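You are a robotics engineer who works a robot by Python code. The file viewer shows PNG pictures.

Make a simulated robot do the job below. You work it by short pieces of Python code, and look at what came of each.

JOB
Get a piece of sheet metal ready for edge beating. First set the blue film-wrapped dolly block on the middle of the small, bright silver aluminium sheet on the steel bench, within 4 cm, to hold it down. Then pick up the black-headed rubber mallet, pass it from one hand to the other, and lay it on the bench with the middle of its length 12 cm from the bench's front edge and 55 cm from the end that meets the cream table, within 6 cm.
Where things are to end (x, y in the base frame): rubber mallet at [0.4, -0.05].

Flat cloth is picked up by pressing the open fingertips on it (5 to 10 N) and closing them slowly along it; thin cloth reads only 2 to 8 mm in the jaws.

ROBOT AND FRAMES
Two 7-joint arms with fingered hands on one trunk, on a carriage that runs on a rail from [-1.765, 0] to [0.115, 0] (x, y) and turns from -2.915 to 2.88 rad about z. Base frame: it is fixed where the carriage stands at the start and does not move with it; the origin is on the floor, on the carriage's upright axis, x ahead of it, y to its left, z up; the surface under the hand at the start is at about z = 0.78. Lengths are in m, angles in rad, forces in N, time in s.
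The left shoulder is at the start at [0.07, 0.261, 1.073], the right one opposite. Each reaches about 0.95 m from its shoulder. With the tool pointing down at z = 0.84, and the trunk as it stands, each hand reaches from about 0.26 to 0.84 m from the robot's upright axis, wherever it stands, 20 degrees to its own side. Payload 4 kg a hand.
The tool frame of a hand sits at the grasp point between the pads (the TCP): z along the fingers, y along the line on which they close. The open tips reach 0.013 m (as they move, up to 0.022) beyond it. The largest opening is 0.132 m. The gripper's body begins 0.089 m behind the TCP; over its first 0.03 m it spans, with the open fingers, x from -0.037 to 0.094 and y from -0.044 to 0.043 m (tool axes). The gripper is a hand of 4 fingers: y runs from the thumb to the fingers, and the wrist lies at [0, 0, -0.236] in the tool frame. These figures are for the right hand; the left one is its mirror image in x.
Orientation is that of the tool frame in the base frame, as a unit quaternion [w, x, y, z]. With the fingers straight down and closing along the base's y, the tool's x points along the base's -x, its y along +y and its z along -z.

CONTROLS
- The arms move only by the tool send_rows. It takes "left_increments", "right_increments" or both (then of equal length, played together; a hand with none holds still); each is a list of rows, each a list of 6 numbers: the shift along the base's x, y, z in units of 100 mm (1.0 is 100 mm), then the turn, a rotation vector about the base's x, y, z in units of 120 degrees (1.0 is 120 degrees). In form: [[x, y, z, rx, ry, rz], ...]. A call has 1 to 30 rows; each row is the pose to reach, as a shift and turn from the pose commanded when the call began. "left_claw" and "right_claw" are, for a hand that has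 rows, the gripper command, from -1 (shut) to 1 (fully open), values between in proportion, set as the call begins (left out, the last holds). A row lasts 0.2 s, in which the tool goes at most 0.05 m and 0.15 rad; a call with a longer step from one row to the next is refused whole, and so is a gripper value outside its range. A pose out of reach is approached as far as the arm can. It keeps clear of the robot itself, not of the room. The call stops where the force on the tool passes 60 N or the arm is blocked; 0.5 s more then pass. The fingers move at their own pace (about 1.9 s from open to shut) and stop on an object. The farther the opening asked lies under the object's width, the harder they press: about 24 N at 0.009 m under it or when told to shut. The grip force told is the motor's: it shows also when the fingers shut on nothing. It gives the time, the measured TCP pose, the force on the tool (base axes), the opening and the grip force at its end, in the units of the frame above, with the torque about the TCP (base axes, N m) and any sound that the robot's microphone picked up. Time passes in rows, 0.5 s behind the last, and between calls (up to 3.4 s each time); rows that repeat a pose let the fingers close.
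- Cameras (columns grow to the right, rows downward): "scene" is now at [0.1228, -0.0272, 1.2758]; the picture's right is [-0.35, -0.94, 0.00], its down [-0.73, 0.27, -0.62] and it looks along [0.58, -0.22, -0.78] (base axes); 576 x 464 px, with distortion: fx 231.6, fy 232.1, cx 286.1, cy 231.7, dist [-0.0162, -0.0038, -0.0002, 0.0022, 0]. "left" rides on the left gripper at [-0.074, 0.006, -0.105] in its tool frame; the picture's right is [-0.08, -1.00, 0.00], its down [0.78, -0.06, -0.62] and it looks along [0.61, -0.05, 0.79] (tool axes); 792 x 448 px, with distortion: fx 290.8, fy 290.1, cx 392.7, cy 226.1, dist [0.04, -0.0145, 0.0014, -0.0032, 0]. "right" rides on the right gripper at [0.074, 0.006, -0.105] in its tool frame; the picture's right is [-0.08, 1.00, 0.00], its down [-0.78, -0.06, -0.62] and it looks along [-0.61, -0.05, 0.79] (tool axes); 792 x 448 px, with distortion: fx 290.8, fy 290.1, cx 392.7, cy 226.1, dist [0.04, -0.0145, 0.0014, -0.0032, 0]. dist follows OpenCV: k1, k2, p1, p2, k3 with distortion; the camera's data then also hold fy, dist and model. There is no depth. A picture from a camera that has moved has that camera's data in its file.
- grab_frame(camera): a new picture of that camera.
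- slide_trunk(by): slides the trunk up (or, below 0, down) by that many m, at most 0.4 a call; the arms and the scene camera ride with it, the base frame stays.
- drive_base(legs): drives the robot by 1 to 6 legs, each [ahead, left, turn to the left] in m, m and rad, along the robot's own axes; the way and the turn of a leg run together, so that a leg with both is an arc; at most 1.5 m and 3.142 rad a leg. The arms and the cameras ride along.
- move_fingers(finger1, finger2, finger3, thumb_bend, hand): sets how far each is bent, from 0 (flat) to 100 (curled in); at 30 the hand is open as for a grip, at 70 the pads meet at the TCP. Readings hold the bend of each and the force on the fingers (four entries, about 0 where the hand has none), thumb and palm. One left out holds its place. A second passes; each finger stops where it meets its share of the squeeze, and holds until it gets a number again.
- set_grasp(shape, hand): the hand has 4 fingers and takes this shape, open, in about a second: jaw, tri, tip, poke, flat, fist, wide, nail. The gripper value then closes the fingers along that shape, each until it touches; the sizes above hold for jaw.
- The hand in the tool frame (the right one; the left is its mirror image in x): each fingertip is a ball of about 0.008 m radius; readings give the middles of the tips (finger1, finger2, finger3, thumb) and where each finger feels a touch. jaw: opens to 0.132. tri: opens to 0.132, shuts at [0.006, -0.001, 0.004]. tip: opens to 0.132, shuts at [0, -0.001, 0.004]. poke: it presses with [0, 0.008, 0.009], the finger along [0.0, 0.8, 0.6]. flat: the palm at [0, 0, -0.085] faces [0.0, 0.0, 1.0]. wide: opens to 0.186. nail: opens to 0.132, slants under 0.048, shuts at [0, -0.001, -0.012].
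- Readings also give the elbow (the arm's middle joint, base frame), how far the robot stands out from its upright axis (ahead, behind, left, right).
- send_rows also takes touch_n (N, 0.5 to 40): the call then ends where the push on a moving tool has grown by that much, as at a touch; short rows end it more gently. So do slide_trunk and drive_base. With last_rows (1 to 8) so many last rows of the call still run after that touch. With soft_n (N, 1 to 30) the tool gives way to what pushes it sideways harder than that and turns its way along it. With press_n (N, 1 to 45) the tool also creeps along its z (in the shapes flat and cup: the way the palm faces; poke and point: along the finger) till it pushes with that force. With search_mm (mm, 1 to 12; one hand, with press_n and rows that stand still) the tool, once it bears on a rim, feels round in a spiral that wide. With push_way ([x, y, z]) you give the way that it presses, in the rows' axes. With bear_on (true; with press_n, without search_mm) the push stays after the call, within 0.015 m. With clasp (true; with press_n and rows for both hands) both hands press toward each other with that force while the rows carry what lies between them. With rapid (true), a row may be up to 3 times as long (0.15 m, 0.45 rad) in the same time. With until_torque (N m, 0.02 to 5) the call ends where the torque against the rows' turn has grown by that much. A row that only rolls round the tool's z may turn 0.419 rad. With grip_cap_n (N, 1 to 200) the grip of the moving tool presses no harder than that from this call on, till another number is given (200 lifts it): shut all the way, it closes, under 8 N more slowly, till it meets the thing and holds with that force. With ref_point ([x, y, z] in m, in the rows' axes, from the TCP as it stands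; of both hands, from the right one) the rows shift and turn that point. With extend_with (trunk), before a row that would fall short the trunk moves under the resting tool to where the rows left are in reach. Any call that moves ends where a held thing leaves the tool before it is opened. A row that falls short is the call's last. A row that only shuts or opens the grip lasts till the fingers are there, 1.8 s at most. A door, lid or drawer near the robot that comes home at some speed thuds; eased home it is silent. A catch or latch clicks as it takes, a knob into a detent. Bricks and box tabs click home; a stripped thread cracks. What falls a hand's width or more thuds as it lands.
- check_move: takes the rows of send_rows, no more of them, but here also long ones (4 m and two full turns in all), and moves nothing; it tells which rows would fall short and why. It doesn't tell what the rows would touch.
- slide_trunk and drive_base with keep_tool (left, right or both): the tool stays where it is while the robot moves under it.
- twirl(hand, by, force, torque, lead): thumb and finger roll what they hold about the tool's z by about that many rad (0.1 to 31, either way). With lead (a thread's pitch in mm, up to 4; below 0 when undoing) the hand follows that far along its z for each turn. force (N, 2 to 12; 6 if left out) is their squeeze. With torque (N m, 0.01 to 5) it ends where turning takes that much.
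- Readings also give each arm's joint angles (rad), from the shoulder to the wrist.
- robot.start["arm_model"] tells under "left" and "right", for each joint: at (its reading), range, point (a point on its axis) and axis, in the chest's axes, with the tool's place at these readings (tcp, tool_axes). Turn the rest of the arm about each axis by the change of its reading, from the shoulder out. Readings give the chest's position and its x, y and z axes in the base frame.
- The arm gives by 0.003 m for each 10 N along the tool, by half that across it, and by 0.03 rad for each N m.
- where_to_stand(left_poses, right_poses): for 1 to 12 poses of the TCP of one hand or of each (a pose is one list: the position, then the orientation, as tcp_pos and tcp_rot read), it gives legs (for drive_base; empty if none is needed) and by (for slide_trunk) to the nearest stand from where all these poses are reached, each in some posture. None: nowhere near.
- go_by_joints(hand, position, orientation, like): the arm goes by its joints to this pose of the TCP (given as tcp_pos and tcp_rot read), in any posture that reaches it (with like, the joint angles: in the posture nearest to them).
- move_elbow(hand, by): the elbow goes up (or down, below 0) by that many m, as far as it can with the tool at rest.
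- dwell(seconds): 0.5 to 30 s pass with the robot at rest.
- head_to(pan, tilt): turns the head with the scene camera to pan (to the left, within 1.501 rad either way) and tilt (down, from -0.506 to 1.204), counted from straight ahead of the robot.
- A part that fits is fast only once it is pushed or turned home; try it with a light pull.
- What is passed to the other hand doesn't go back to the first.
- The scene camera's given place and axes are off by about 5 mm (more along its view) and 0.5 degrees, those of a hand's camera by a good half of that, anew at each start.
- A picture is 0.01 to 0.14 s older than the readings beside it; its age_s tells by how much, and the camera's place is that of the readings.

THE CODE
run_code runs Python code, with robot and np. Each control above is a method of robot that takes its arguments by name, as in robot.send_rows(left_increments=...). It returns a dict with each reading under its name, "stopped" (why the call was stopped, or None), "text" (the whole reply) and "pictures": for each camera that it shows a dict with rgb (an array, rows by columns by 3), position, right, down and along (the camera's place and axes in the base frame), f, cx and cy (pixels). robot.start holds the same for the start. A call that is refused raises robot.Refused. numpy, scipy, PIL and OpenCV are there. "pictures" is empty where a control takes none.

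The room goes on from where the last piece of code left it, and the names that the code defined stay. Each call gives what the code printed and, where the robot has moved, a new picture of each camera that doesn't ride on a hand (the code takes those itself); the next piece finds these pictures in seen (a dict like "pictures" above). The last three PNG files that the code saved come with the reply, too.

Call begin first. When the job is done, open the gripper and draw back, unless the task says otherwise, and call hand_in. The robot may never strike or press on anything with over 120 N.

Request:
begin()

```text
The code runs in /workdir/runs/start0.
time_s: 0.0
left_tcp_pos: [0.6385, 0.2022, 1.0098]
left_tcp_rot: [0.0, 0.0, 1.0, 0.0]
left_ft_force: [-1.2, 0.9, -0.2]
left_moment: [0.0, 0.0, 0.03]
left_gripper_width: 0.1319
left_finger_force: 0.1
left_shape: jaw
left_bend: [30.0, 30.0, 30.0, 30.0]
left_finger forces: [0.1, 0.1, 0.0, 0.1, 0.0, 0.0]
left_fingertips: [[-0.0231, 0.0735, 0.005], [-0.0004, 0.075, 0.0041], [0.0232, 0.0739, 0.005], [0.0003, -0.0759, 0.0036]]
left_joint angles: [1.721, 0.492, -1.306, 1.107, -1.602, 1.93, -0.946]
left_elbow: [0.4054, 0.4099, 1.1318]
right_tcp_pos: [0.6013, -0.3433, 1.0524]
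right_tcp_rot: [0.001, 0.0, 1.0, 0.001]
right_ft_force: [1.1, -0.3, 1.1]
right_moment: [0.04, -0.02, 0.01]
right_gripper_width: 0.1319
right_finger_force: 0.0
right_shape: jaw
right_bend: [30.0, 30.0, 30.0, 30.0]
right_finger forces: [0.1, 0.0, 0.1, 0.0, 0.0, 0.1]
right_fingertips: [[0.023, 0.0742, 0.0049], [0.0003, 0.0737, 0.0049], [-0.0236, 0.0745, 0.0054], [0.0002, -0.0753, 0.0041]]
right_joint angles: [1.812, 0.78, -1.335, 1.199, -1.553, 2.011, 2.014]
right_elbow: [0.3446, -0.5022, 1.148]
trunk travel left (down, up): [-0.55, 0.39]
robot x, y, heading: [-0.0017, 0.0012, -0.0]
stands out: [0.739, 1.975, 0.489, 0.574]
chest position: [-0.0004, 0.0006, 1.0714]
chest axes: [[1.0, 0.0, 0.0], [0.0, 1.0, 0.0], [0.0, 0.0, 1.0]]
head pan, tilt: [-0.358, 0.901]
at 0 s; pictures: scene
```

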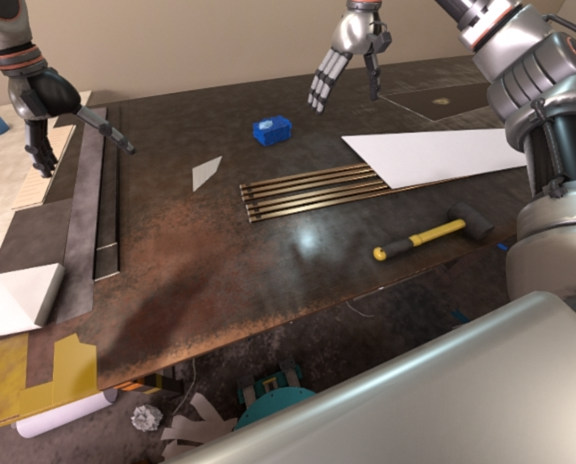

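```python
import numpy as np, cv2
from PIL import Image
print(robot.start.keys())
for k,v in robot.start.items():
    if k not in('pictures','text'): print(k, v)
p=robot.start['pictures']['scene']
print({k:v for k,v in p.items() if k!='rgb'})
def save(p,name,s=2):
    im=Image.fromarray(np.asarray(p['rgb']).astype(np.uint8)); im=im.resize((int(im.width*s),int(im.height*s)),Image.LANCZOS); im.save(name)
save(p,'scene0.png',2.5)
l=robot.grab_frame(camera='left'); r=robot.grab_frame(camera='right')
print(l.keys())
save(l['pictures']['left'],'l.png',1.5); save(r['pictures']['right'],'r.png',1.5)
print({k:v for k,v in l['pictures']['left'].items() if k!='rgb'})
```

```text
dict_keys(['stopped', 'text', 'time_s', 'left_tcp_pos', 'left_tcp_rot', 'left_ft_force', 'left_moment', 'left_gripper_width', 'left_finger_force', 'left_shape', 'left_bend', 'left_finger forces', 'left_fingertips', 'left_joint angles', 'left_elbow', 'right_tcp_pos', 'right_tcp_rot', 'right_ft_force', 'right_moment', 'right_gripper_width', 'right_finger_force', 'right_shape', 'right_bend', 'right_finger forces', 'right_fingertips', 'right_joint angles', 'right_elbow', 'trunk travel left (down, up)', 'robot x, y, heading', 'stands out', 'chest position', 'chest axes', 'head pan, tilt', 'pictures', 'arm_model'])
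stopped None
time_s 0.0
left_tcp_pos [0.6385, 0.2022, 1.0098]
left_tcp_rot [0.0, 0.0, 1.0, 0.0]
left_ft_force [-1.2, 0.9, -0.2]
left_moment [0.0, 0.0, 0.03]
left_gripper_width 0.1319
left_finger_force 0.1
left_shape jaw
left_bend [30.0, 30.0, 30.0, 30.0]
left_finger forces [0.1, 0.1, 0.0, 0.1, 0.0, 0.0]
left_fingertips [[-0.0231, 0.0735, 0.005], [-0.0004, 0.075, 0.0041], [0.0232, 0.0739, 0.005], [0.0003, -0.0759, 0.0036]]
left_joint angles [1.721, 0.492, -1.306, 1.107, -1.602, 1.93, -0.946]
left_elbow [0.4054, 0.4099, 1.1318]
right_tcp_pos [0.6013, -0.3433, 1.0524]
right_tcp_rot [0.001, 0.0, 1.0, 0.001]
right_ft_force [1.1, -0.3, 1.1]
right_moment [0.04, -0.02, 0.01]
right_gripper_width 0.1319
right_finger_force 0.0
right_shape jaw
right_bend [30.0, 30.0, 30.0, 30.0]
right_finger forces [0.1, 0.0, 0.1, 0.0, 0.0, 0.1]
right_fingertips [[0.023, 0.0742, 0.0049], [0.0003, 0.0737, 0.0049], [-0.0236, 0.0745, 0.0054], [0.0002, -0.0753, 0.0041]]
right_joint angles [1.812, 0.78, -1.335, 1.199, -1.553, 2.011, 2.014]
right_elbow [0.3446, -0.5022, 1.148]
trunk travel left (down, up) [-0.55, 0.39]
robot x, y, heading [-0.0017, 0.0012, -0.0]
stands out [0.739, 1.975, 0.489, 0.574]
chest position [-0.0004, 0.0006, 1.0714]
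chest axes [[1.0, 0.0, 0.0], [0.0, 1.0, 0.0], [0.0, 0.0, 1.0]]
head pan, tilt [-0.358, 0.901]
arm_model {'left': {'at': [1.72072, 0.49253, -1.3062, 1.10602, -1.60151, 1.92946, -0.9451], 'range': [[-1.15192, 2.96706], [-0.40143, 2.56563], [-2.56563, 2.56563], [0.03491, 2.51327], [-2.86234, 2.86234], [-2.00713, 2.00713], [-3.00197, 3.00197]], 'point': [[0.07, 0.1879, 0.0], [0.07, 0.261, 0.0], [0.1674, 0.3139, 0.0147], [0.4075, 0.4106, 0.0593], [0.5064, 0.3778, 0.0955], [0.639, 0.2021, 0.1743], [0.639, 0.2021, 0.1193]], 'axis': [[0.0, -1.0, 0.0], [-0.1493, 0.0, 0.9888], [-0.8712, -0.4729, -0.1316], [0.2664, -0.2304, -0.9359], [-0.7591, 0.5482, -0.351], [0.5855, 0.8107, -0.0001], [0.0001, 0.0, 1.0]], 'slides': [False, False, False, False, False, False, False], 'tcp': [0.639, 0.2021, -0.062], 'tool_axes': [[-1.0, -0.0001, 0.0001], [-0.0001, 1.0, 0.0], [-0.0001, 0.0, -1.0]]}, 'right': {'at': [1.8113, 0.78034, -1.33448, 1.19869, -1.55334, 2.00992, 2.01341], 'range': [[-1.15192, 2.96706], [-0.40143, 2.56563], [-2.56563, 2.56563], [0.03491, 2.51327], [-2.86234, 2.86234], [-2.00713, 2.00713], [-3.00197, 3.00197]], 'point': [[0.07, -0.188, 0.0], [0.07, -0.2611, 0.0], [0.1472, -0.3397, 0.0189], [0.3462, -0.5016, 0.0753], [0.4459, -0.489, 0.1207], [0.6019, -0.3433, 0.2162], [0.6019, -0.3433, 0.1612]], 'axis': [[0.0, -1.0, 0.0], [0.2381, 0.0, -0.9712], [0.6902, -0.7036, 0.1692], [-0.3916, -0.1665, 0.905], [0.8178, 0.3878, 0.4252], [-0.4284, 0.9036, 0.0], [0.0, 0.0, -1.0]], 'slides': [False, False, False, False, False, False, False], 'tcp': [0.6019, -0.3433, -0.0201], 'tool_axes': [[-1.0, -0.0002, 0.0], [-0.0002, 1.0, 0.0], [0.0, 0.0, -1.0]]}}
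{'position': array([ 0.1228, -0.0272,  1.2758]), 'right': array([-0.3502, -0.9367,  0.    ]), 'down': array([-0.7339,  0.2744, -0.6214]), 'along': array([ 0.582 , -0.2176, -0.7835]), 'f': 231.6, 'cx': 286.1, 'cy': 231.7, 'fy': 232.1, 'dist': array([-0.0162, -0.0038, -0.0002,  0.0022,  0.    ]), 'model': 'radial', 'age_s': 0.115}
dict_keys(['stopped', 'text', 'taken', 'pictures'])
{'position': array([0.7136, 0.2078, 1.1164]), 'right': array([ 7.74e-02, -9.97e-01, -7.00e-04]), 'down': array([-0.7845, -0.0613,  0.6172]), 'along': array([-0.6153, -0.0472, -0.7869]), 'f': 290.8, 'cx': 392.7, 'cy': 226.1, 'fy': 290.1, 'dist': array([ 0.04  , -0.0145,  0.0014, -0.0032,  0.    ]), 'model': 'radial', 'age_s': 0.113}
at 0 s; pictures: scene0.png, l.png, r.png
```

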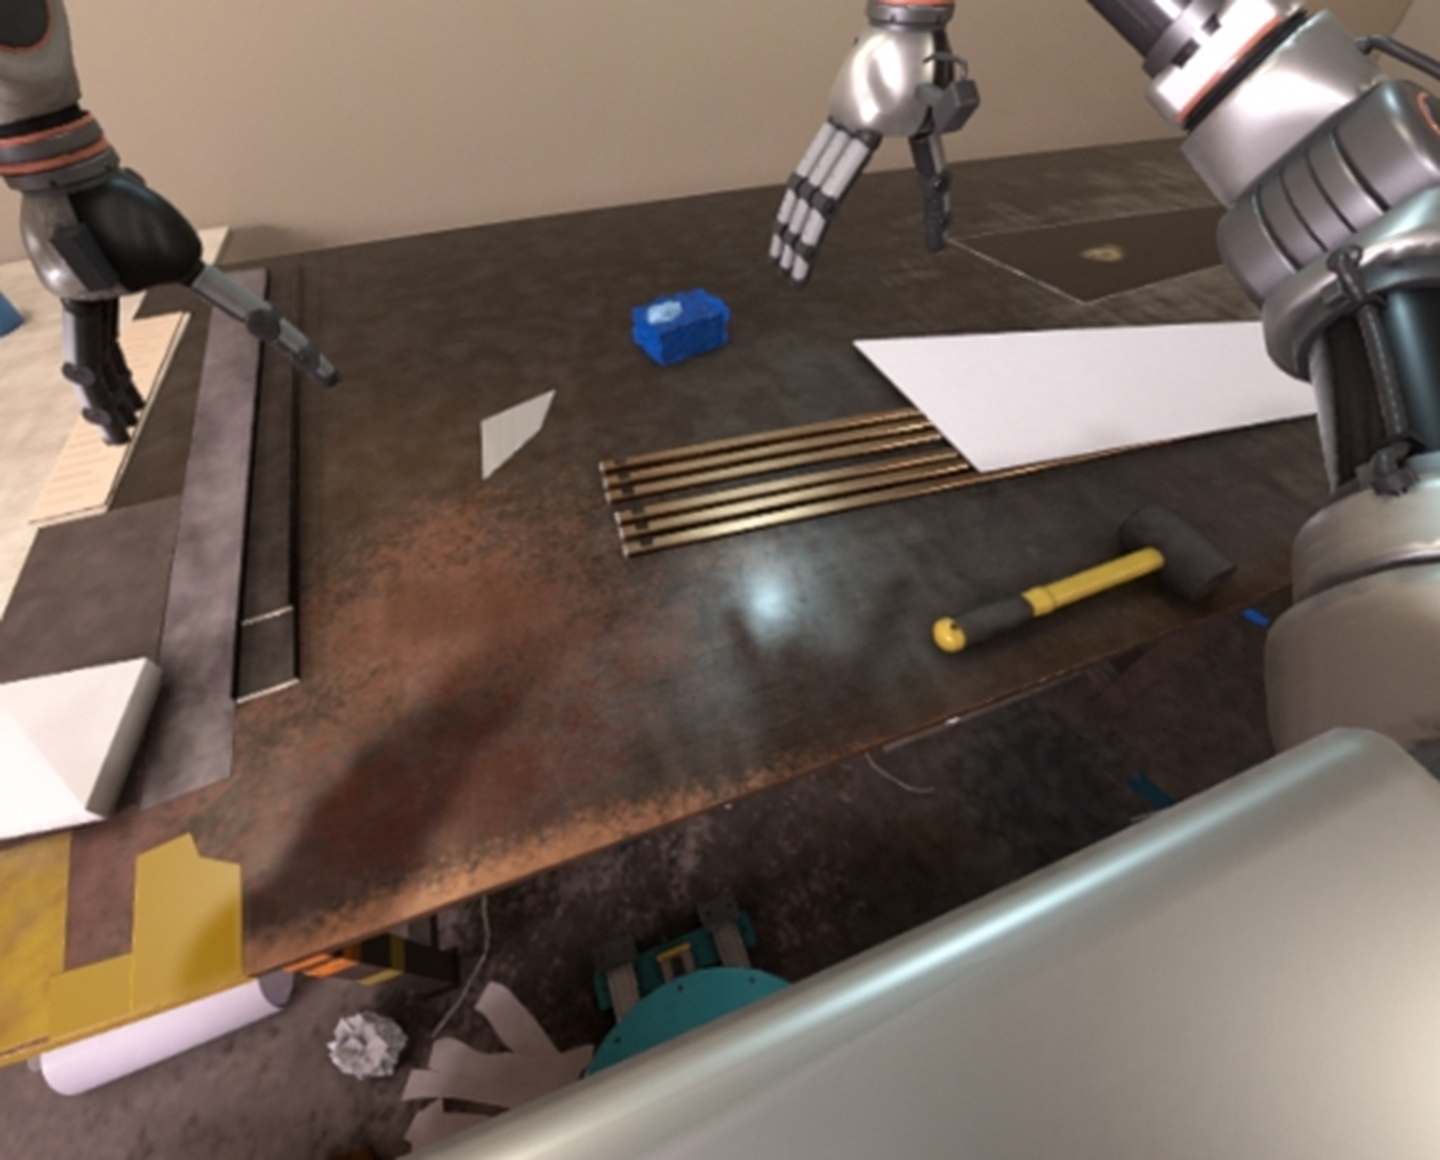

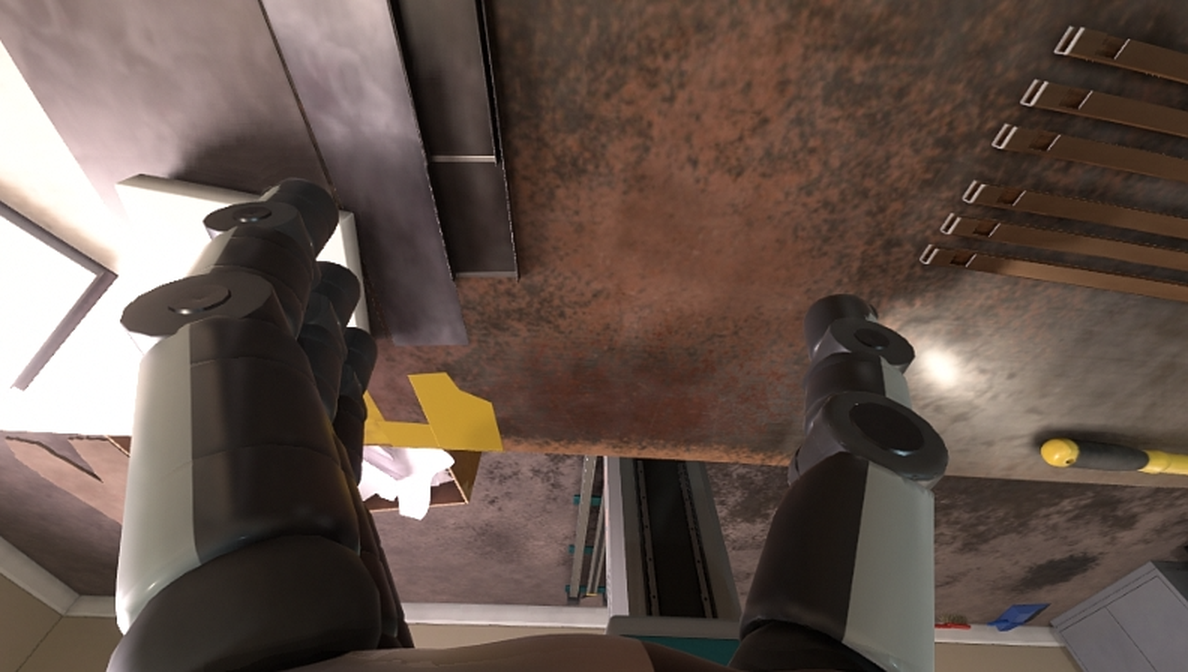

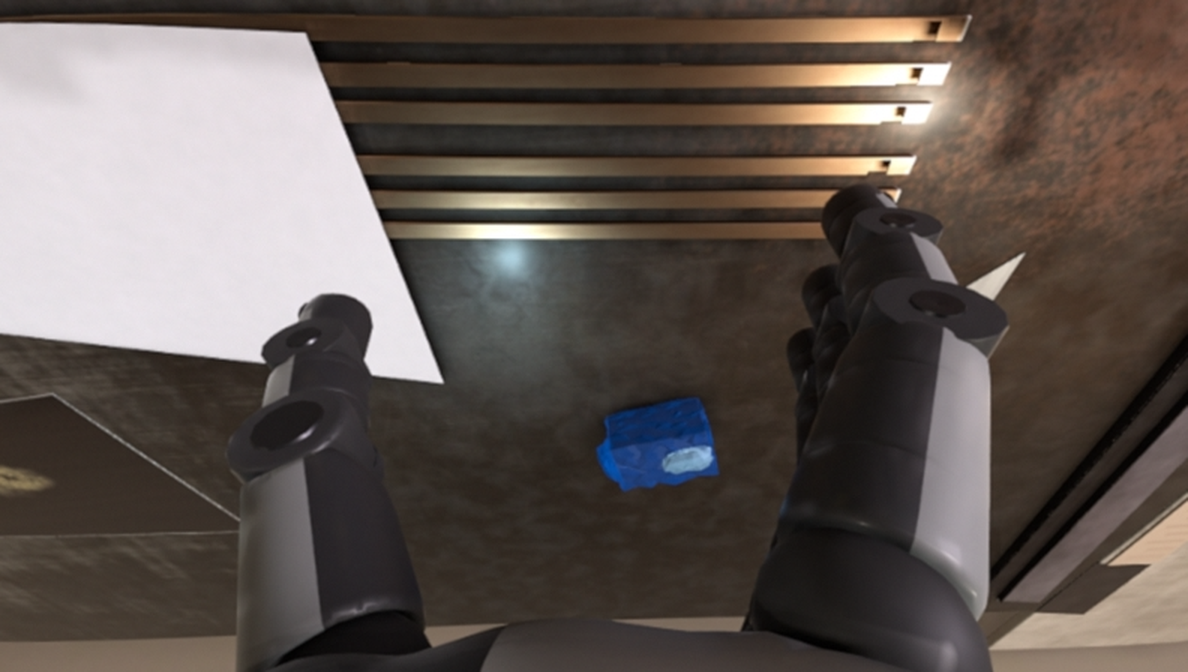

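```python
from scipy.spatial.transform import Rotation as Rot
def K(p): return np.array([[p['f'],0,p['cx']],[0,p.get('fy',p['f']),p['cy']],[0,0,1.]])
def ray(p,u,v):
    n=cv2.undistortPoints(np.array([[[u,v]]],float),K(p),np.array(p['dist'],float))[0,0]
    d=n[0]*np.array(p['right'])+n[1]*np.array(p['down'])+np.array(p['along'])
    return d/np.linalg.norm(d)
def unp(p,u,v,z=0.78):
    d=ray(p,u,v); o=np.array(p['position']); return o+d*(z-o[2])/d[2]
def proj(p,X):
    X=np.atleast_2d(np.array(X,float))-np.array(p['position'])
    c=np.stack([X@np.array(p['right']),X@np.array(p['down']),X@np.array(p['along'])],1)
    uv,_=cv2.projectPoints(c,np.zeros(3),np.zeros(3),K(p),np.array(p['dist'],float))
    return uv[:,0,:]
def tri(obs):
    A=np.zeros((3,3));b=np.zeros(3)
    for p,u,v in obs:
        d=ray(p,u,v);M=np.eye(3)-np.outer(d,d);A+=M;b+=M@np.array(p['position'])
    X=np.linalg.solve(A,b)
    return X,[np.round(np.linalg.norm(np.cross(ray(p,u,v),X-np.array(p['position']))),4) for p,u,v in obs]
def ortho(p,x0,x1,y0,y1,z=0.78,res=0.001,name=None,grid=0.05):
    xs=np.arange(x1,x0,-res); ys=np.arange(y1,y0,-res)
    XX,YY=np.meshgrid(xs,ys,indexing='ij')
    P=np.stack([XX.ravel(),YY.ravel(),np.full(XX.size,z)],1)
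    uv=proj(p,P).astype(np.float32)
    Q=P-np.array(p['position']); dep=Q@np.array(p['along'])
    rr=np.hypot(Q@np.array(p['right']),Q@np.array(p['down']))/np.maximum(dep,1e-6)
    uv[(dep<=0)|(rr>1.9)]=-10
    im=cv2.remap(np.asarray(p['rgb']).astype(np.uint8),uv[:,0].reshape(XX.shape),uv[:,1].reshape(XX.shape),cv2.INTER_CUBIC)
    im=np.ascontiguousarray(im)
    if grid:
        ov=im.copy()
        for x in np.arange(np.ceil(x0/grid)*grid,x1,grid):
            r=int(round((x1-x)/res)); cv2.line(ov,(0,r),(im.shape[1],r),(0,255,0),1); cv2.putText(im,'%.2f'%x,(2,r-2),0,0.4,(255,255,0),1); cv2.putText(ov,'%.2f'%x,(2,r-2),0,0.4,(255,255,0),1)
        for y in np.arange(np.ceil(y0/grid)*grid,y1,grid):
            c=int(round((y1-y)/res)); cv2.line(ov,(c,0),(c,im.shape[0]),(0,255,0),1); cv2.putText(im,'%.2f'%y,(c+2,12),0,0.4,(255,255,0),1); cv2.putText(ov,'%.2f'%y,(c+2,12),0,0.4,(255,255,0),1)
        im=cv2.addWeighted(im,0.7,ov,0.3,0)
    if name: Image.fromarray(im).save(name)
    return im
S0=p; L0=l['pictures']['left']; R0=r['pictures']['right']
ortho(S0,0.15,1.3,-0.9,0.6,res=0.0012,name='o.png',grid=0.1)
for n,(u,v) in dict(block=(681,340),sh1=(483,421),sh2=(555,390),sh3=(541,428),sh4=(485,479),butt=(948,634),head=(1177,552)).items():
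    print(n,unp(S0,u/2.5-0.3,v/2.5-0.3).round(3))
print(tri([(S0,948/2.5-.3,634/2.5-.3),(L0,1058/1.5,452/1.5)]))
print(tri([(S0,665/2.5-.3,310/2.5-.3),(R0,688/1.5,460/1.5)]))
print(tri([(S0,853/2.5-.3,341/2.5-.3),(R0,443/1.5,383/1.5)]))
print(tri([(S0,485/2.5-.3,479/2.5-.3),(R0,1025/1.5,253/1.5)]))
h=robot.head_to(pan=0.35,tilt=0.8)
save(h['pictures']['scene'],'s1.png',2); S1=h['pictures']['scene']
```

```text
block [ 0.979 -0.286  0.78 ]
sh1 [0.873 0.043 0.78 ]
sh2 [ 0.911 -0.066  0.78 ]
sh3 [ 0.828 -0.031  0.78 ]
sh4 [0.748 0.054 0.78 ]
butt [ 0.343 -0.362  0.78 ]
head [ 0.345 -0.673  0.78 ]
(array([ 0.33993902, -0.35720858,  0.79266119]), [np.float64(0.0039), np.float64(0.0039)])
(array([ 0.95848256, -0.25651396,  0.84494809]), [np.float64(0.0003), np.float64(0.0003)])
(array([ 0.8646913 , -0.53556884,  0.7899384 ]), [np.float64(0.0024), np.float64(0.0024)])
(array([0.74956553, 0.05446083, 0.77998055]), [np.float64(0.0011), np.float64(0.0011)])
Traceback (most recent call last):
  File "code2", line 49, in <module>
    save(h['pictures']['scene'],'s1.png',2); S1=h['pictures']['scene']
         ~~~~~~~~~~~~~^^^^^^^^^
KeyError: 'scene'
at 1 s; pictures: scene, o.png
```

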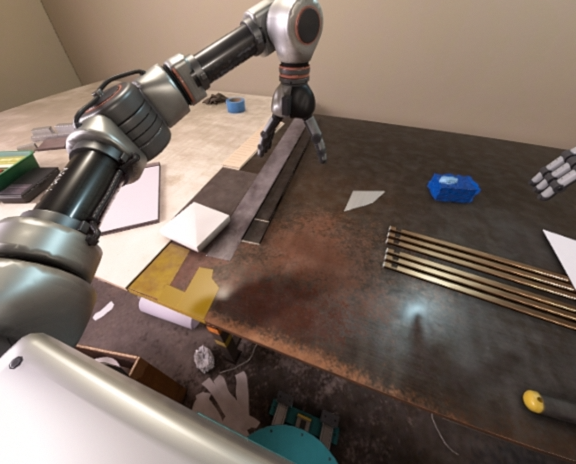

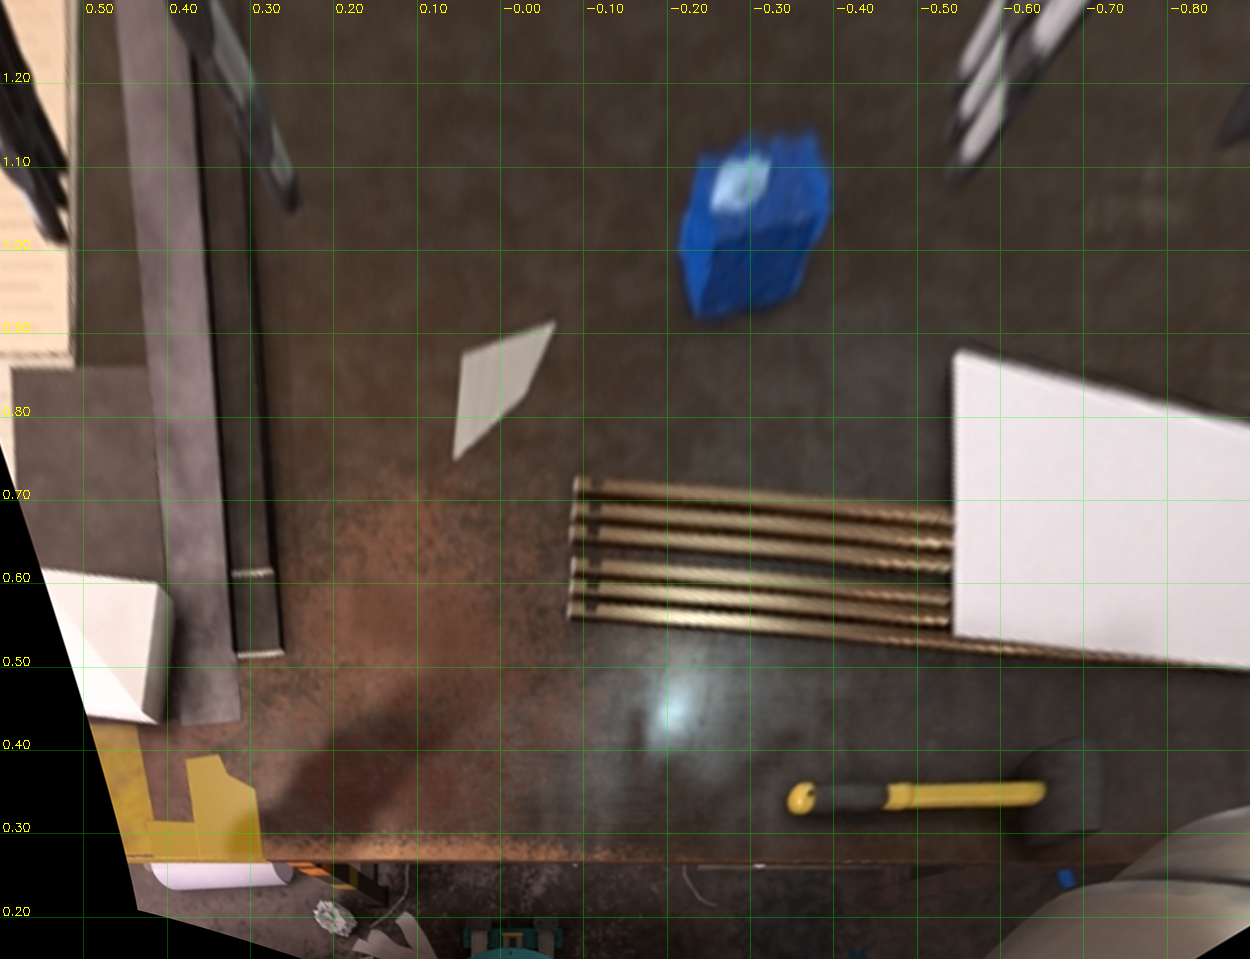

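```python
def grab(c):
    return robot.grab_frame(camera=c)['pictures'][c]
S1=grab('scene'); 
ortho(S1,0.15,1.5,-0.5,1.2,res=0.0014,name='o1.png',grid=0.1)
robot.head_to(pan=-1.0,tilt=0.6); S2=grab('scene'); save(S2,'s2.png',2.2)
robot.head_to(pan=-0.1,tilt=0.6); S3=grab('scene'); save(S3,'s3.png',2.5)
```

```text
at 5 s; pictures: scene, o1.png, s2.png, s3.png
```

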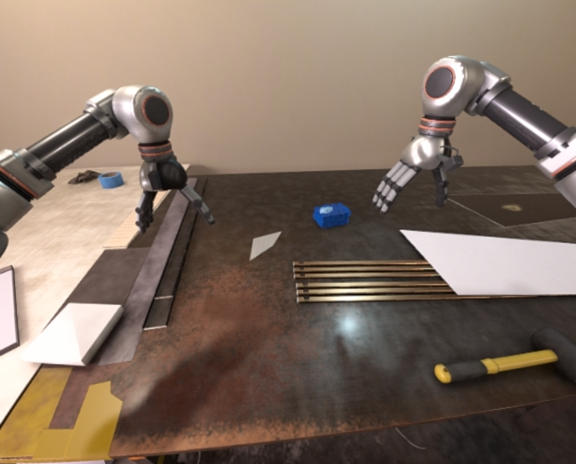

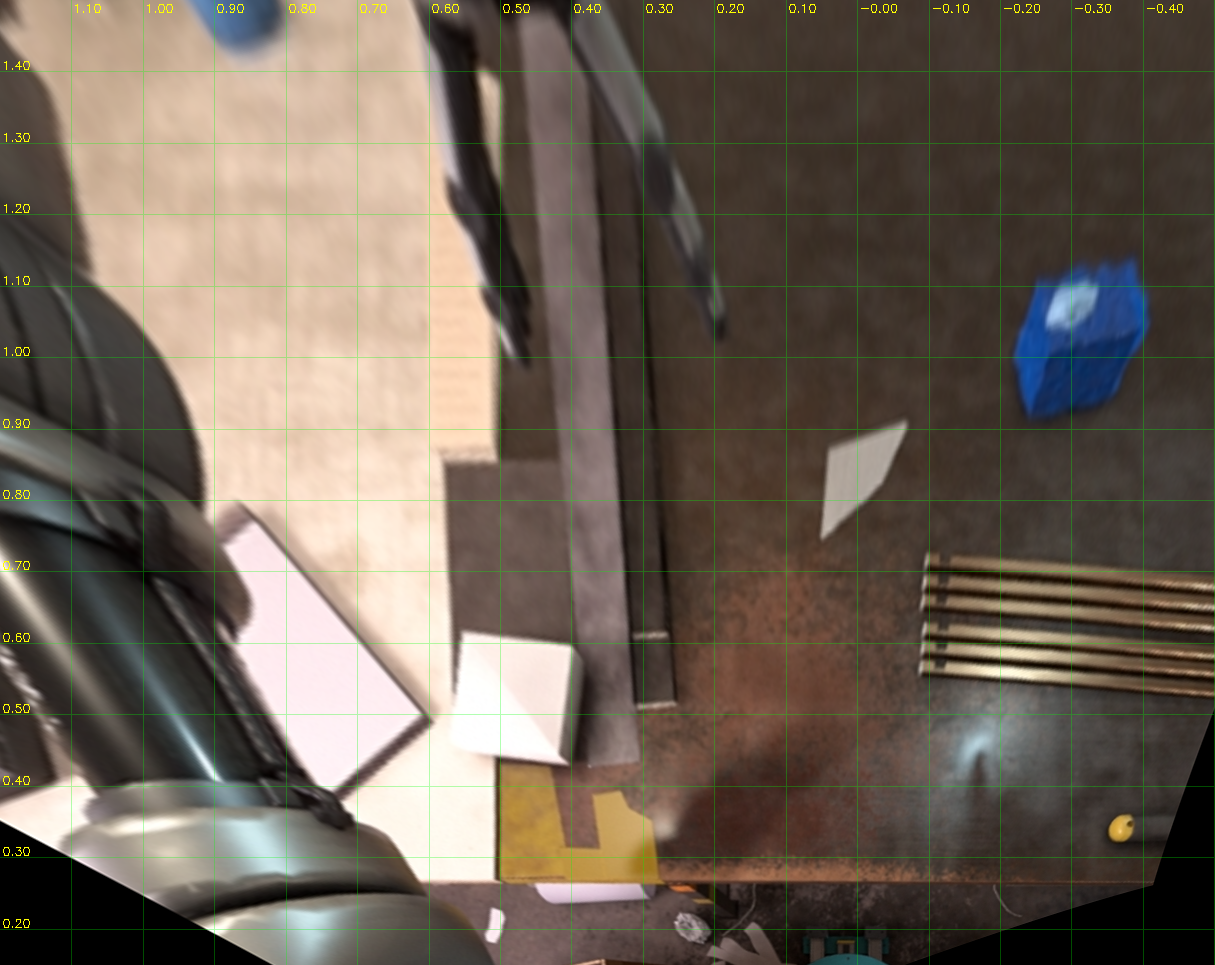

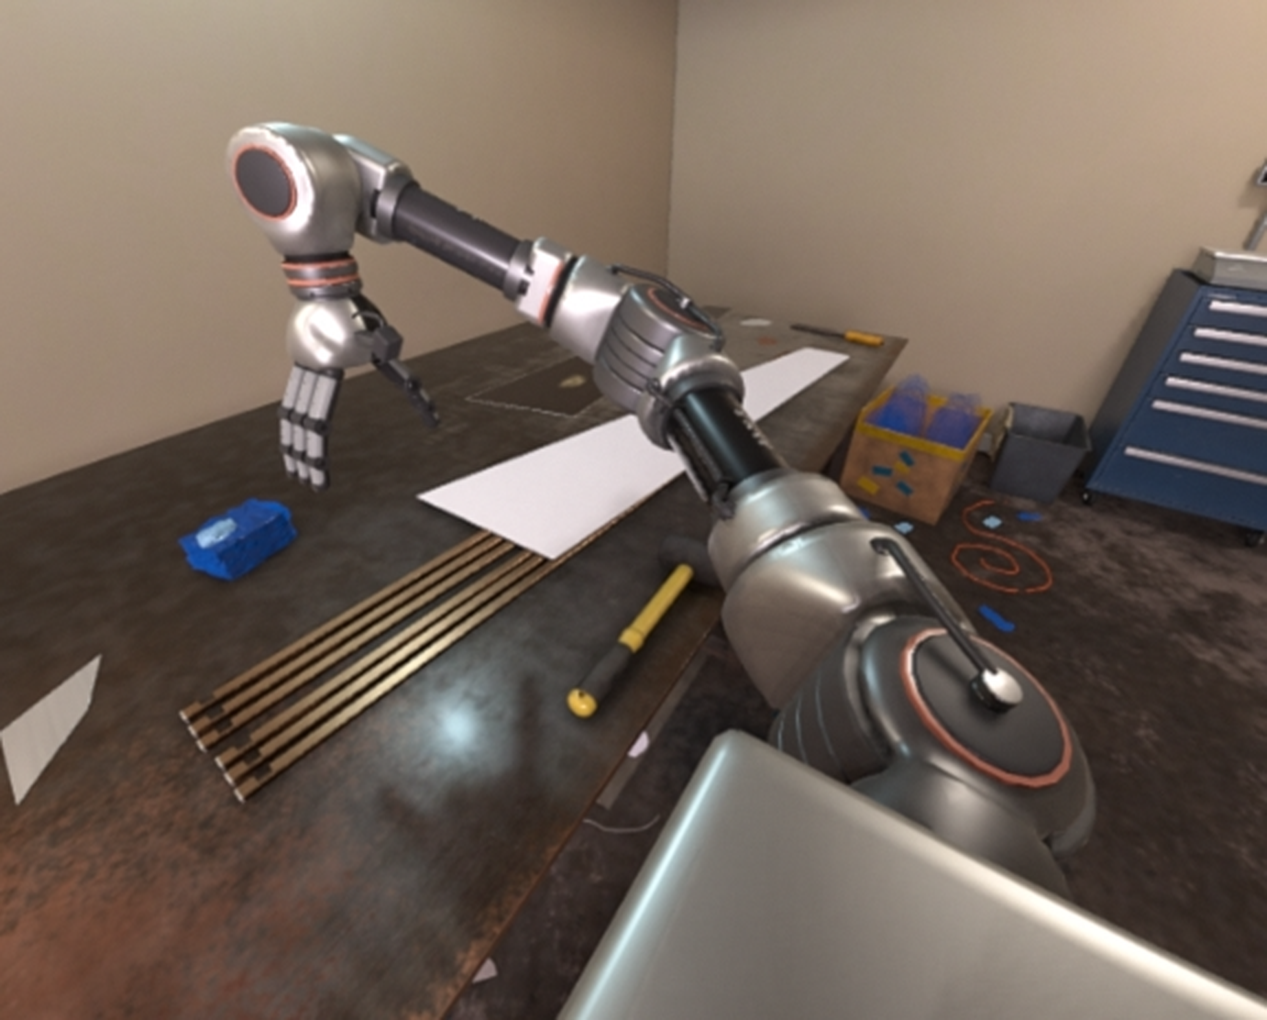

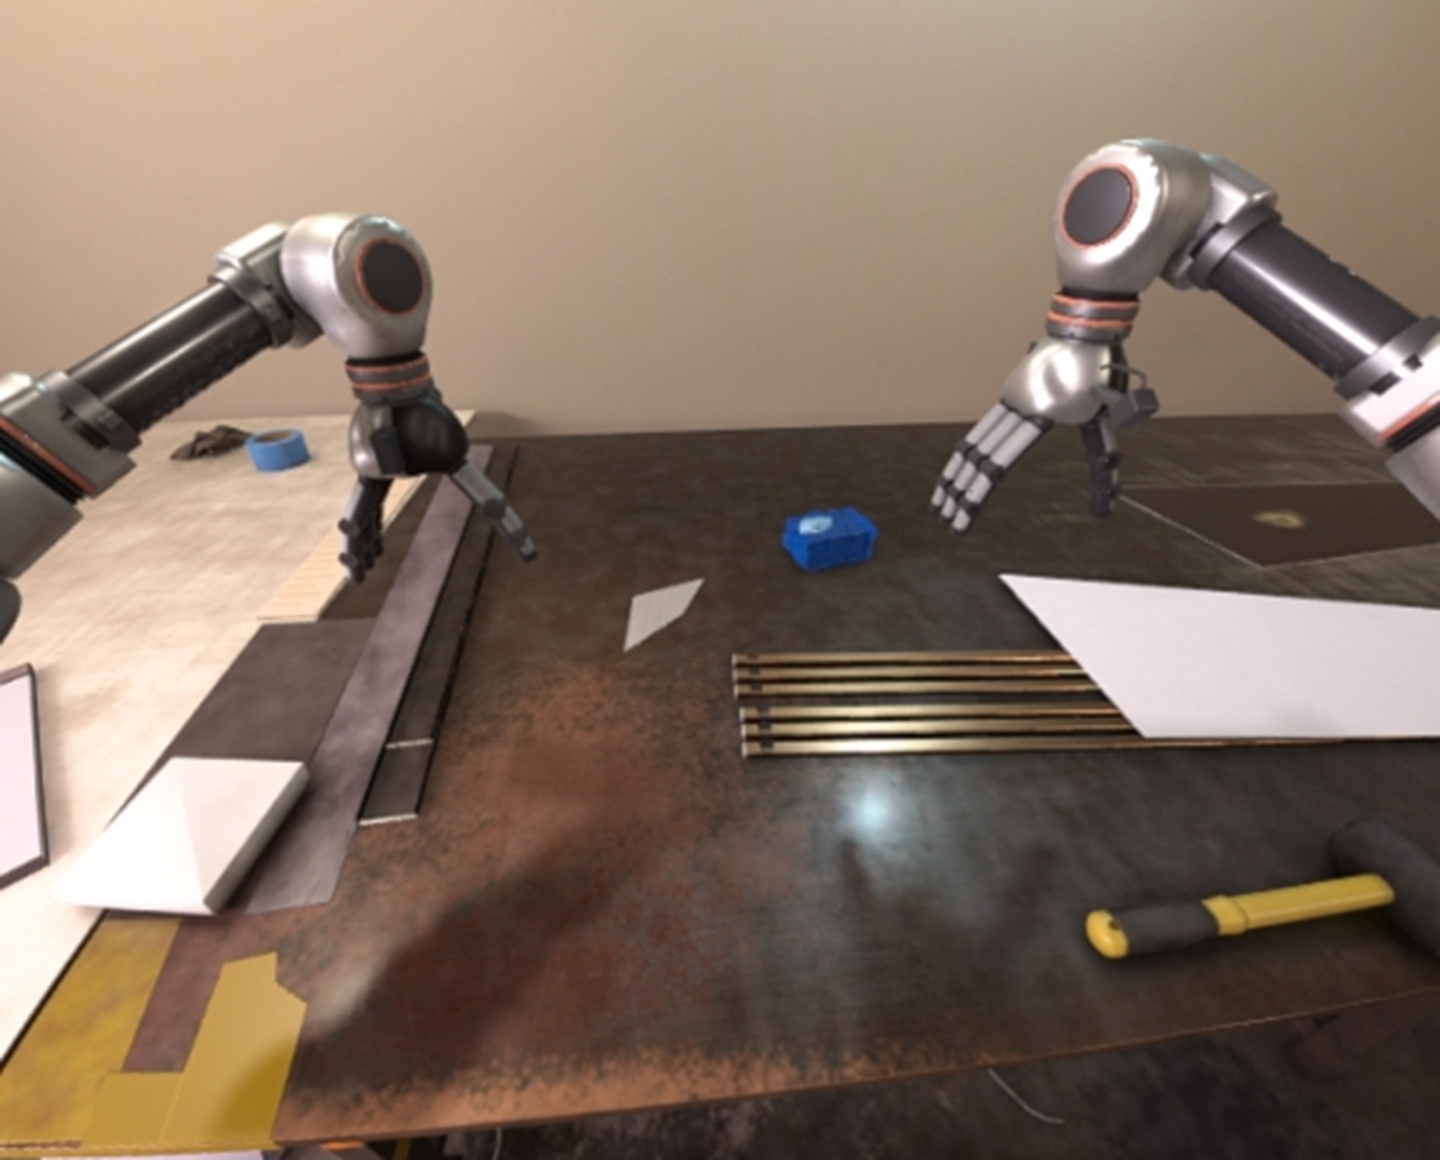

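```python
def q2R(q): return Rot.from_quat([q[1],q[2],q[3],q[0]])
def R2q(R):
    q=R.as_quat(); return [float(q[3]),float(q[0]),float(q[1]),float(q[2])]
DOWN=q2R([0,0,1,0])
def Rz(a): return Rot.from_euler('z',a,degrees=True)
def Ry(a): return Rot.from_euler('y',a,degrees=True)
def Rx(a): return Rot.from_euler('x',a,degrees=True)
ST={}
def upd(r):
    for k,v in r.items():
        if k not in('pictures','text'): ST[k]=v
    return r
upd(robot.start)
def pose(h): return np.array(ST[h+'_tcp_pos']),q2R(ST[h+'_tcp_rot'])
def show(h=None):
    for hh in ([h] if h else ['left','right']):
        print(hh,'pos',ST[hh+'_tcp_pos'],'rot',ST[hh+'_tcp_rot'],'F',ST[hh+'_ft_force'],'M',ST[hh+'_moment'],'w',ST[hh+'_gripper_width'],'gf',ST[hh+'_finger_force'],'ff',ST[hh+'_finger forces'],'q',ST[hh+'_joint angles'],'el',ST[hh+'_elbow'])
    print('stopped',ST['stopped'],'t',ST['time_s'],'base',ST['robot x, y, heading'],'chest',ST['chest position'])
def mkrows(h,pos=None,R=None,step=0.03,astep=0.1,n=None,ease=True):
    p0,R0=pose(h)
    d=np.zeros(3) if pos is None else np.array(pos,float)-p0
    rv=np.zeros(3) if R is None else (R*R0.inv()).as_rotvec()
    if n is None: n=int(max(1,np.ceil(np.linalg.norm(d)/step),np.ceil(np.linalg.norm(rv)/astep)))
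    ts=np.arange(1,n+1)/n
    return [list(map(float,np.r_[d*t*10,rv*t/(2*np.pi/3)])) for t in ts]
def move(h,pos=None,R=None,step=0.03,astep=0.1,claw=None,hold=0,**kw):
    for it in range(5):
        rows=mkrows(h,pos,R,step,astep)
        last=len(rows)+hold<=30
        rows=(rows+[rows[-1]]*hold)[:30]
        a={h+'_increments':rows}
        if claw is not None: a[h+'_claw']=claw
        r=upd(robot.send_rows(**a,**kw))
        if r['stopped']: print('STOP',r['stopped']); break
        if last: break
    return r
def check(h,pos=None,R=None):
    rows=mkrows(h,pos,R,0.03,0.1)
    if len(rows)>30: rows=mkrows(h,pos,R,n=30)
    r=robot.check_move(**{h+'_increments':rows}); print(r['text']); return r
for yaw in (0,20,-70,110,-160):
    w=robot.where_to_stand(right_poses=[[0.96,-0.27,0.81]+R2q(Rz(yaw)*DOWN),[0.96,-0.27,0.93]+R2q(Rz(yaw)*DOWN),[0.84,0.0,0.81]+R2q(Rz(yaw)*DOWN)])
    print(yaw,w['text'])
check('right',[0.76,-0.28,1.0],DOWN)
```

```text
0 legs: [[0.1126, 0.0, 0.0], [0.0, 0.0, 1.047]]
by: 0.0
20 legs: [[0.1126, 0.0, 0.0], [0.0, 0.0, 1.047]]
by: 0.0
-70 legs: [[0.1126, 0.0, 0.0], [0.0, 0.0, 1.047]]
by: 0.0
110 legs: [[0.1126, 0.0, 0.0], [0.0, 0.0, 1.047]]
by: 0.0
-160 legs: [[0.1126, 0.0, 0.0], [0.0, 0.0, 1.047]]
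by: 0.0
every row is in reach
right fingertips at the last pose, as now bent (base frame): [[0.738, -0.206, 0.995], [0.761, -0.206, 0.995], [0.784, -0.206, 0.995], [0.761, -0.355, 0.996]]
at 5 s; pictures: scene
```

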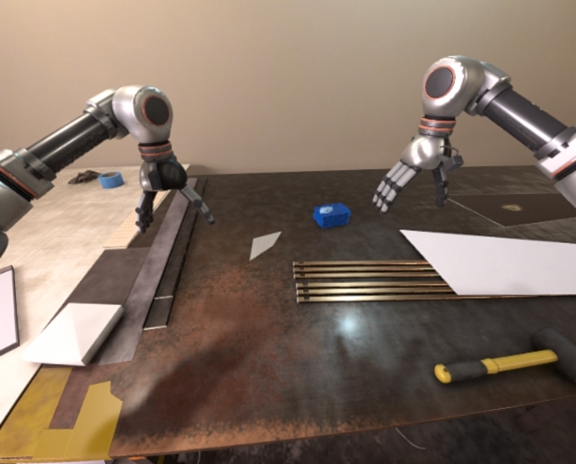

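```python
move('right',[0.76,-0.28,1.0],DOWN); show('right')
R1=grab('right'); save(R1,'r1.png',1.8)
move('right',[0.76,-0.13,0.97],DOWN); show('right')
R2=grab('right'); save(R2,'r2.png',1.8)
```

```text
right pos [0.7572, -0.2808, 1.0002] rot [0.001, 0.0, 1.0, 0.001] F [0.2, 0.3, 0.2] M [0.0, 0.0, 0.03] w 0.1319 gf 0.0 ff [0.0, 0.1, 0.1, 0.1, 0.0, 0.0] q [1.806, 0.136, -1.766, 0.037, -1.4, 1.798, 1.468] el [0.4354, -0.2814, 1.1578]
stopped None t 7.5 base [-0.0017, 0.0012, -0.0] chest [0.0005, 0.0011, 1.0748]
right pos [0.7572, -0.1728, 0.9771] rot [0.001, 0.0, 1.0, 0.001] F [1.2, -0.1, -0.6] M [0.02, 0.0, -0.02] w 0.1319 gf 0.2 ff [0.0, 0.1, 0.0, 0.0, 0.0, 0.0] q [1.785, -0.024, -2.52, 0.038, -0.613, 1.752, 1.618] el [0.4386, -0.2316, 1.1279]
stopped None t 9.5 base [-0.0017, 0.0012, -0.0] chest [0.0007, 0.0009, 1.0753]
at 9 s; pictures: scene, r1.png, r2.png
```

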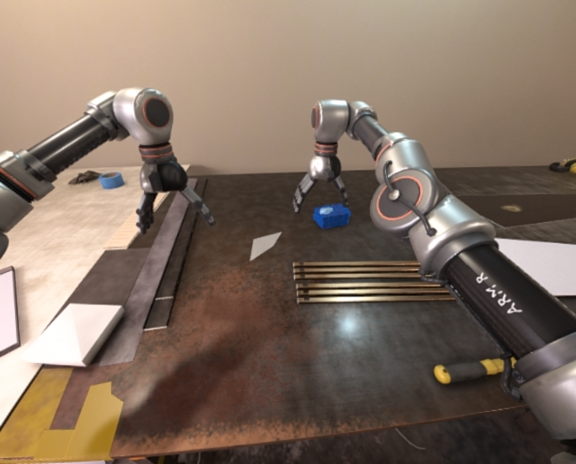

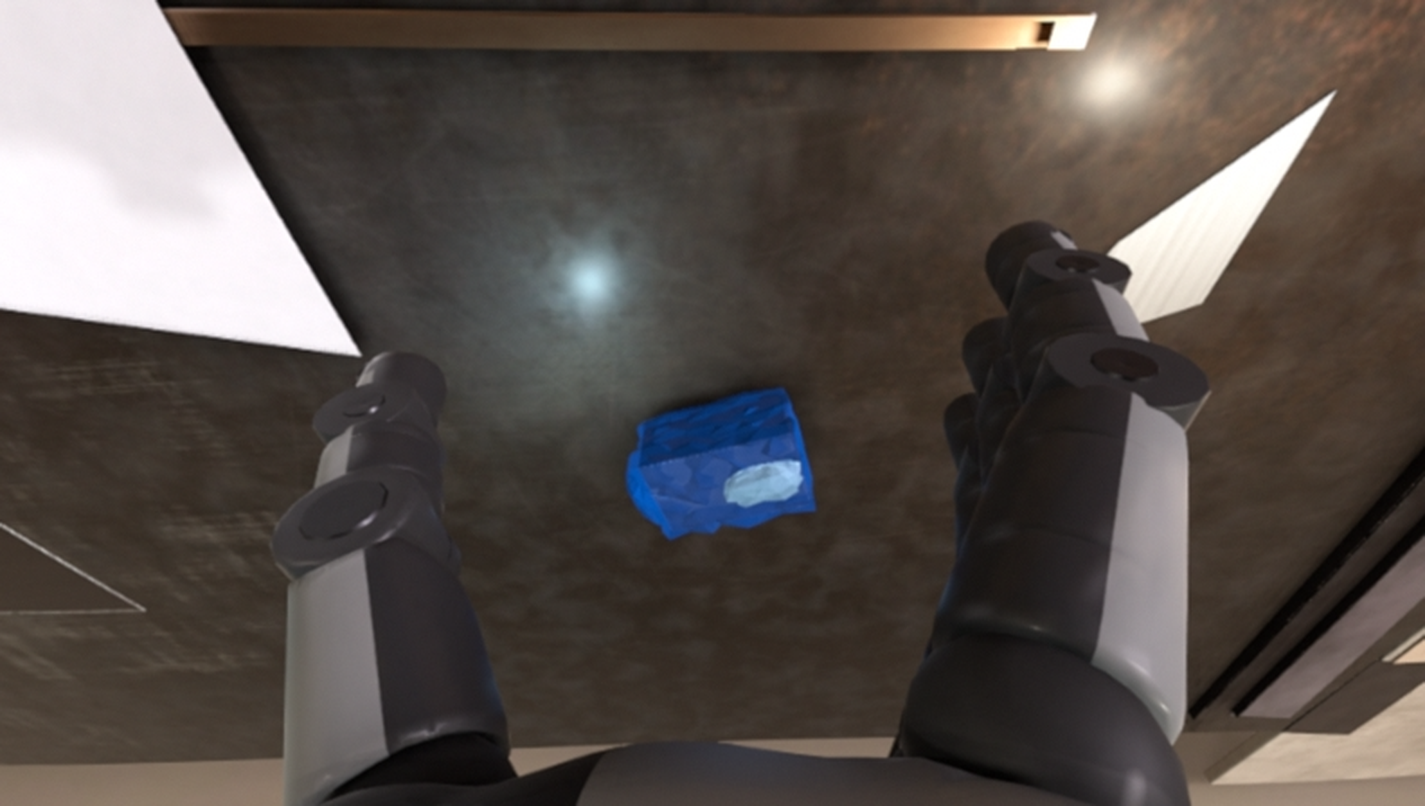

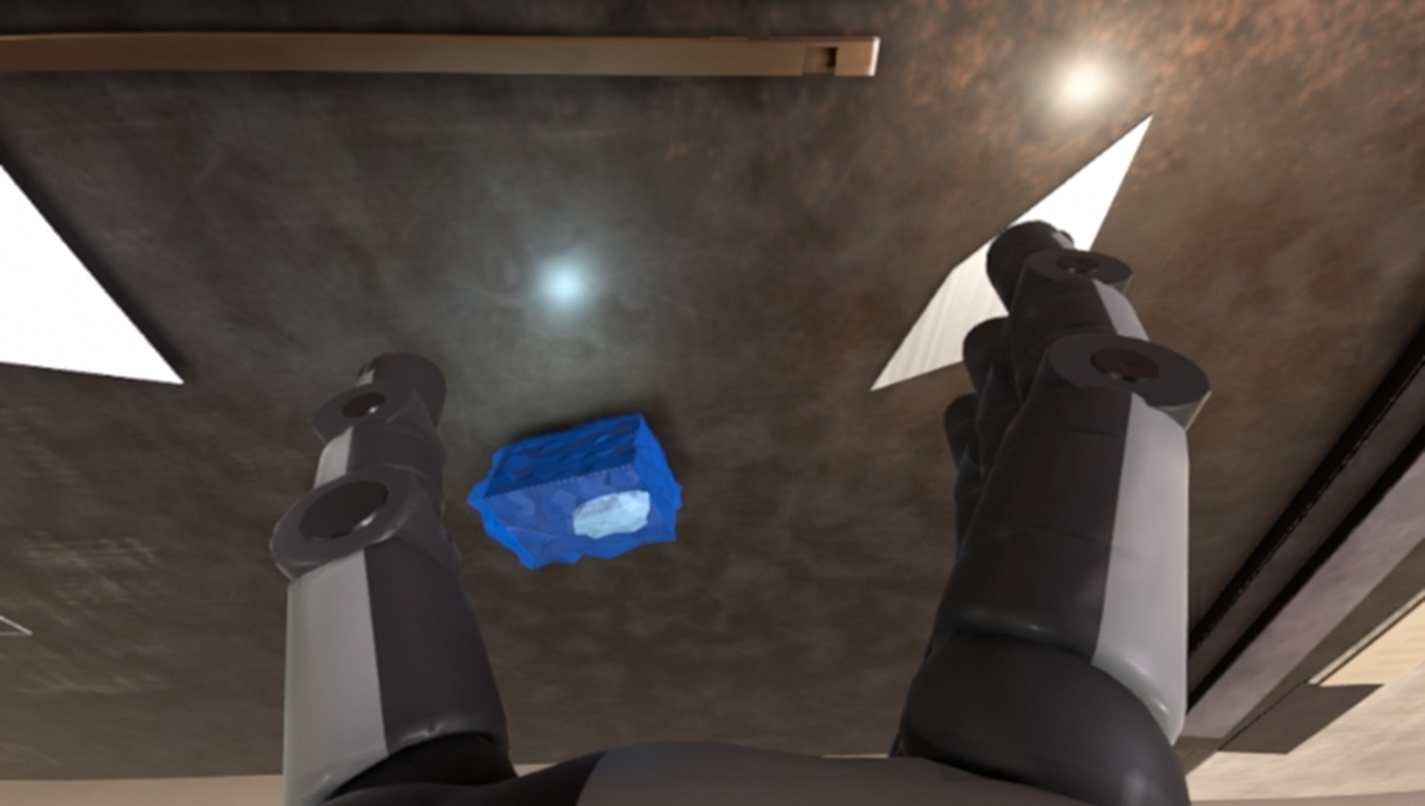

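```python
def P(p,u,v,s): return (p,(u+.5)/s-.5,(v+.5)/s-.5)
for n,a,b in [('bfR',(638,425),(493,452)),('bfL',(784,389),(640,415)),('tfR',(640,464),(482,497)),('tfL',(797,431),(633,463)),('tbR',(670,538),(530,570)),('tbL',(815,511),(676,541)),('patch',(763,482),(611,514))]:
    X,e=tri([P(R1,*a,1.8),P(R2,*b,1.8)]); print(n,X.round(3),e, unp(*P(R1,*a,1.8),0.78).round(3),unp(*P(R1,*a,1.8),0.84).round(3))
print(tri([P(R1,1336,90,1.8),P(R2,1152,114,1.8),P(S3,624,652,2.5)]))
print(tri([P(R2,872,390,1.8),P(S3,704,578,2.5)]))
print(tri([P(R1,1203,302,1.8),P(S3,633,597,2.5)]))
print(unp(*P(R2,952,270,1.8)))
a=ortho(R1,0.7,1.1,-0.42,0.12,z=0.78,res=0.0008); b=ortho(R2,0.7,1.1,-0.42,0.12,z=0.78,res=0.0008)
c=ortho(R1,0.7,1.1,-0.42,0.12,z=0.84,res=0.0008); d=ortho(R2,0.7,1.1,-0.42,0.12,z=0.84,res=0.0008)
Image.fromarray(np.vstack([np.hstack([a,b]),np.hstack([c,d])])).save('o.png')
```

```text
bfR [ 0.944 -0.347  0.79 ] [np.float64(0.0), np.float64(0.0)] [ 0.952 -0.35   0.78 ] [ 0.903 -0.336  0.84 ]
bfL [ 0.921 -0.233  0.785] [np.float64(0.0001), np.float64(0.0001)] [ 0.925 -0.232  0.78 ] [ 0.88 -0.24  0.84]
tfR [ 0.945 -0.341  0.834] [np.float64(0.0006), np.float64(0.0006)] [ 0.996 -0.355  0.78 ] [ 0.938 -0.34   0.84 ]
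tfL [ 0.915 -0.231  0.841] [np.float64(0.0001), np.float64(0.0001)] [ 0.968 -0.221  0.78 ] [ 0.916 -0.23   0.84 ]
tbR [ 1.024 -0.329  0.839] [np.float64(0.0006), np.float64(0.0006)] [ 1.098 -0.341  0.78 ] [ 1.022 -0.329  0.84 ]
tbL [ 1.004 -0.213  0.835] [np.float64(0.0002), np.float64(0.0002)] [ 1.069 -0.201  0.78 ] [ 0.998 -0.214  0.84 ]
patch [ 0.962 -0.254  0.841] [np.float64(0.0003), np.float64(0.0003)] [ 1.026 -0.249  0.78 ] [ 0.963 -0.254  0.84 ]
(array([0.74928643, 0.05794572, 0.77661015]), [np.float64(0.0023), np.float64(0.0016), np.float64(0.0037)])
(array([ 0.91357229, -0.06577693,  0.77816281]), [np.float64(0.003), np.float64(0.003)])
(array([0.87181924, 0.04644521, 0.7787418 ]), [np.float64(0.0023), np.float64(0.0023)])
[ 0.82662917 -0.02601217  0.78      ]
at 9 s; pictures: o.png
```

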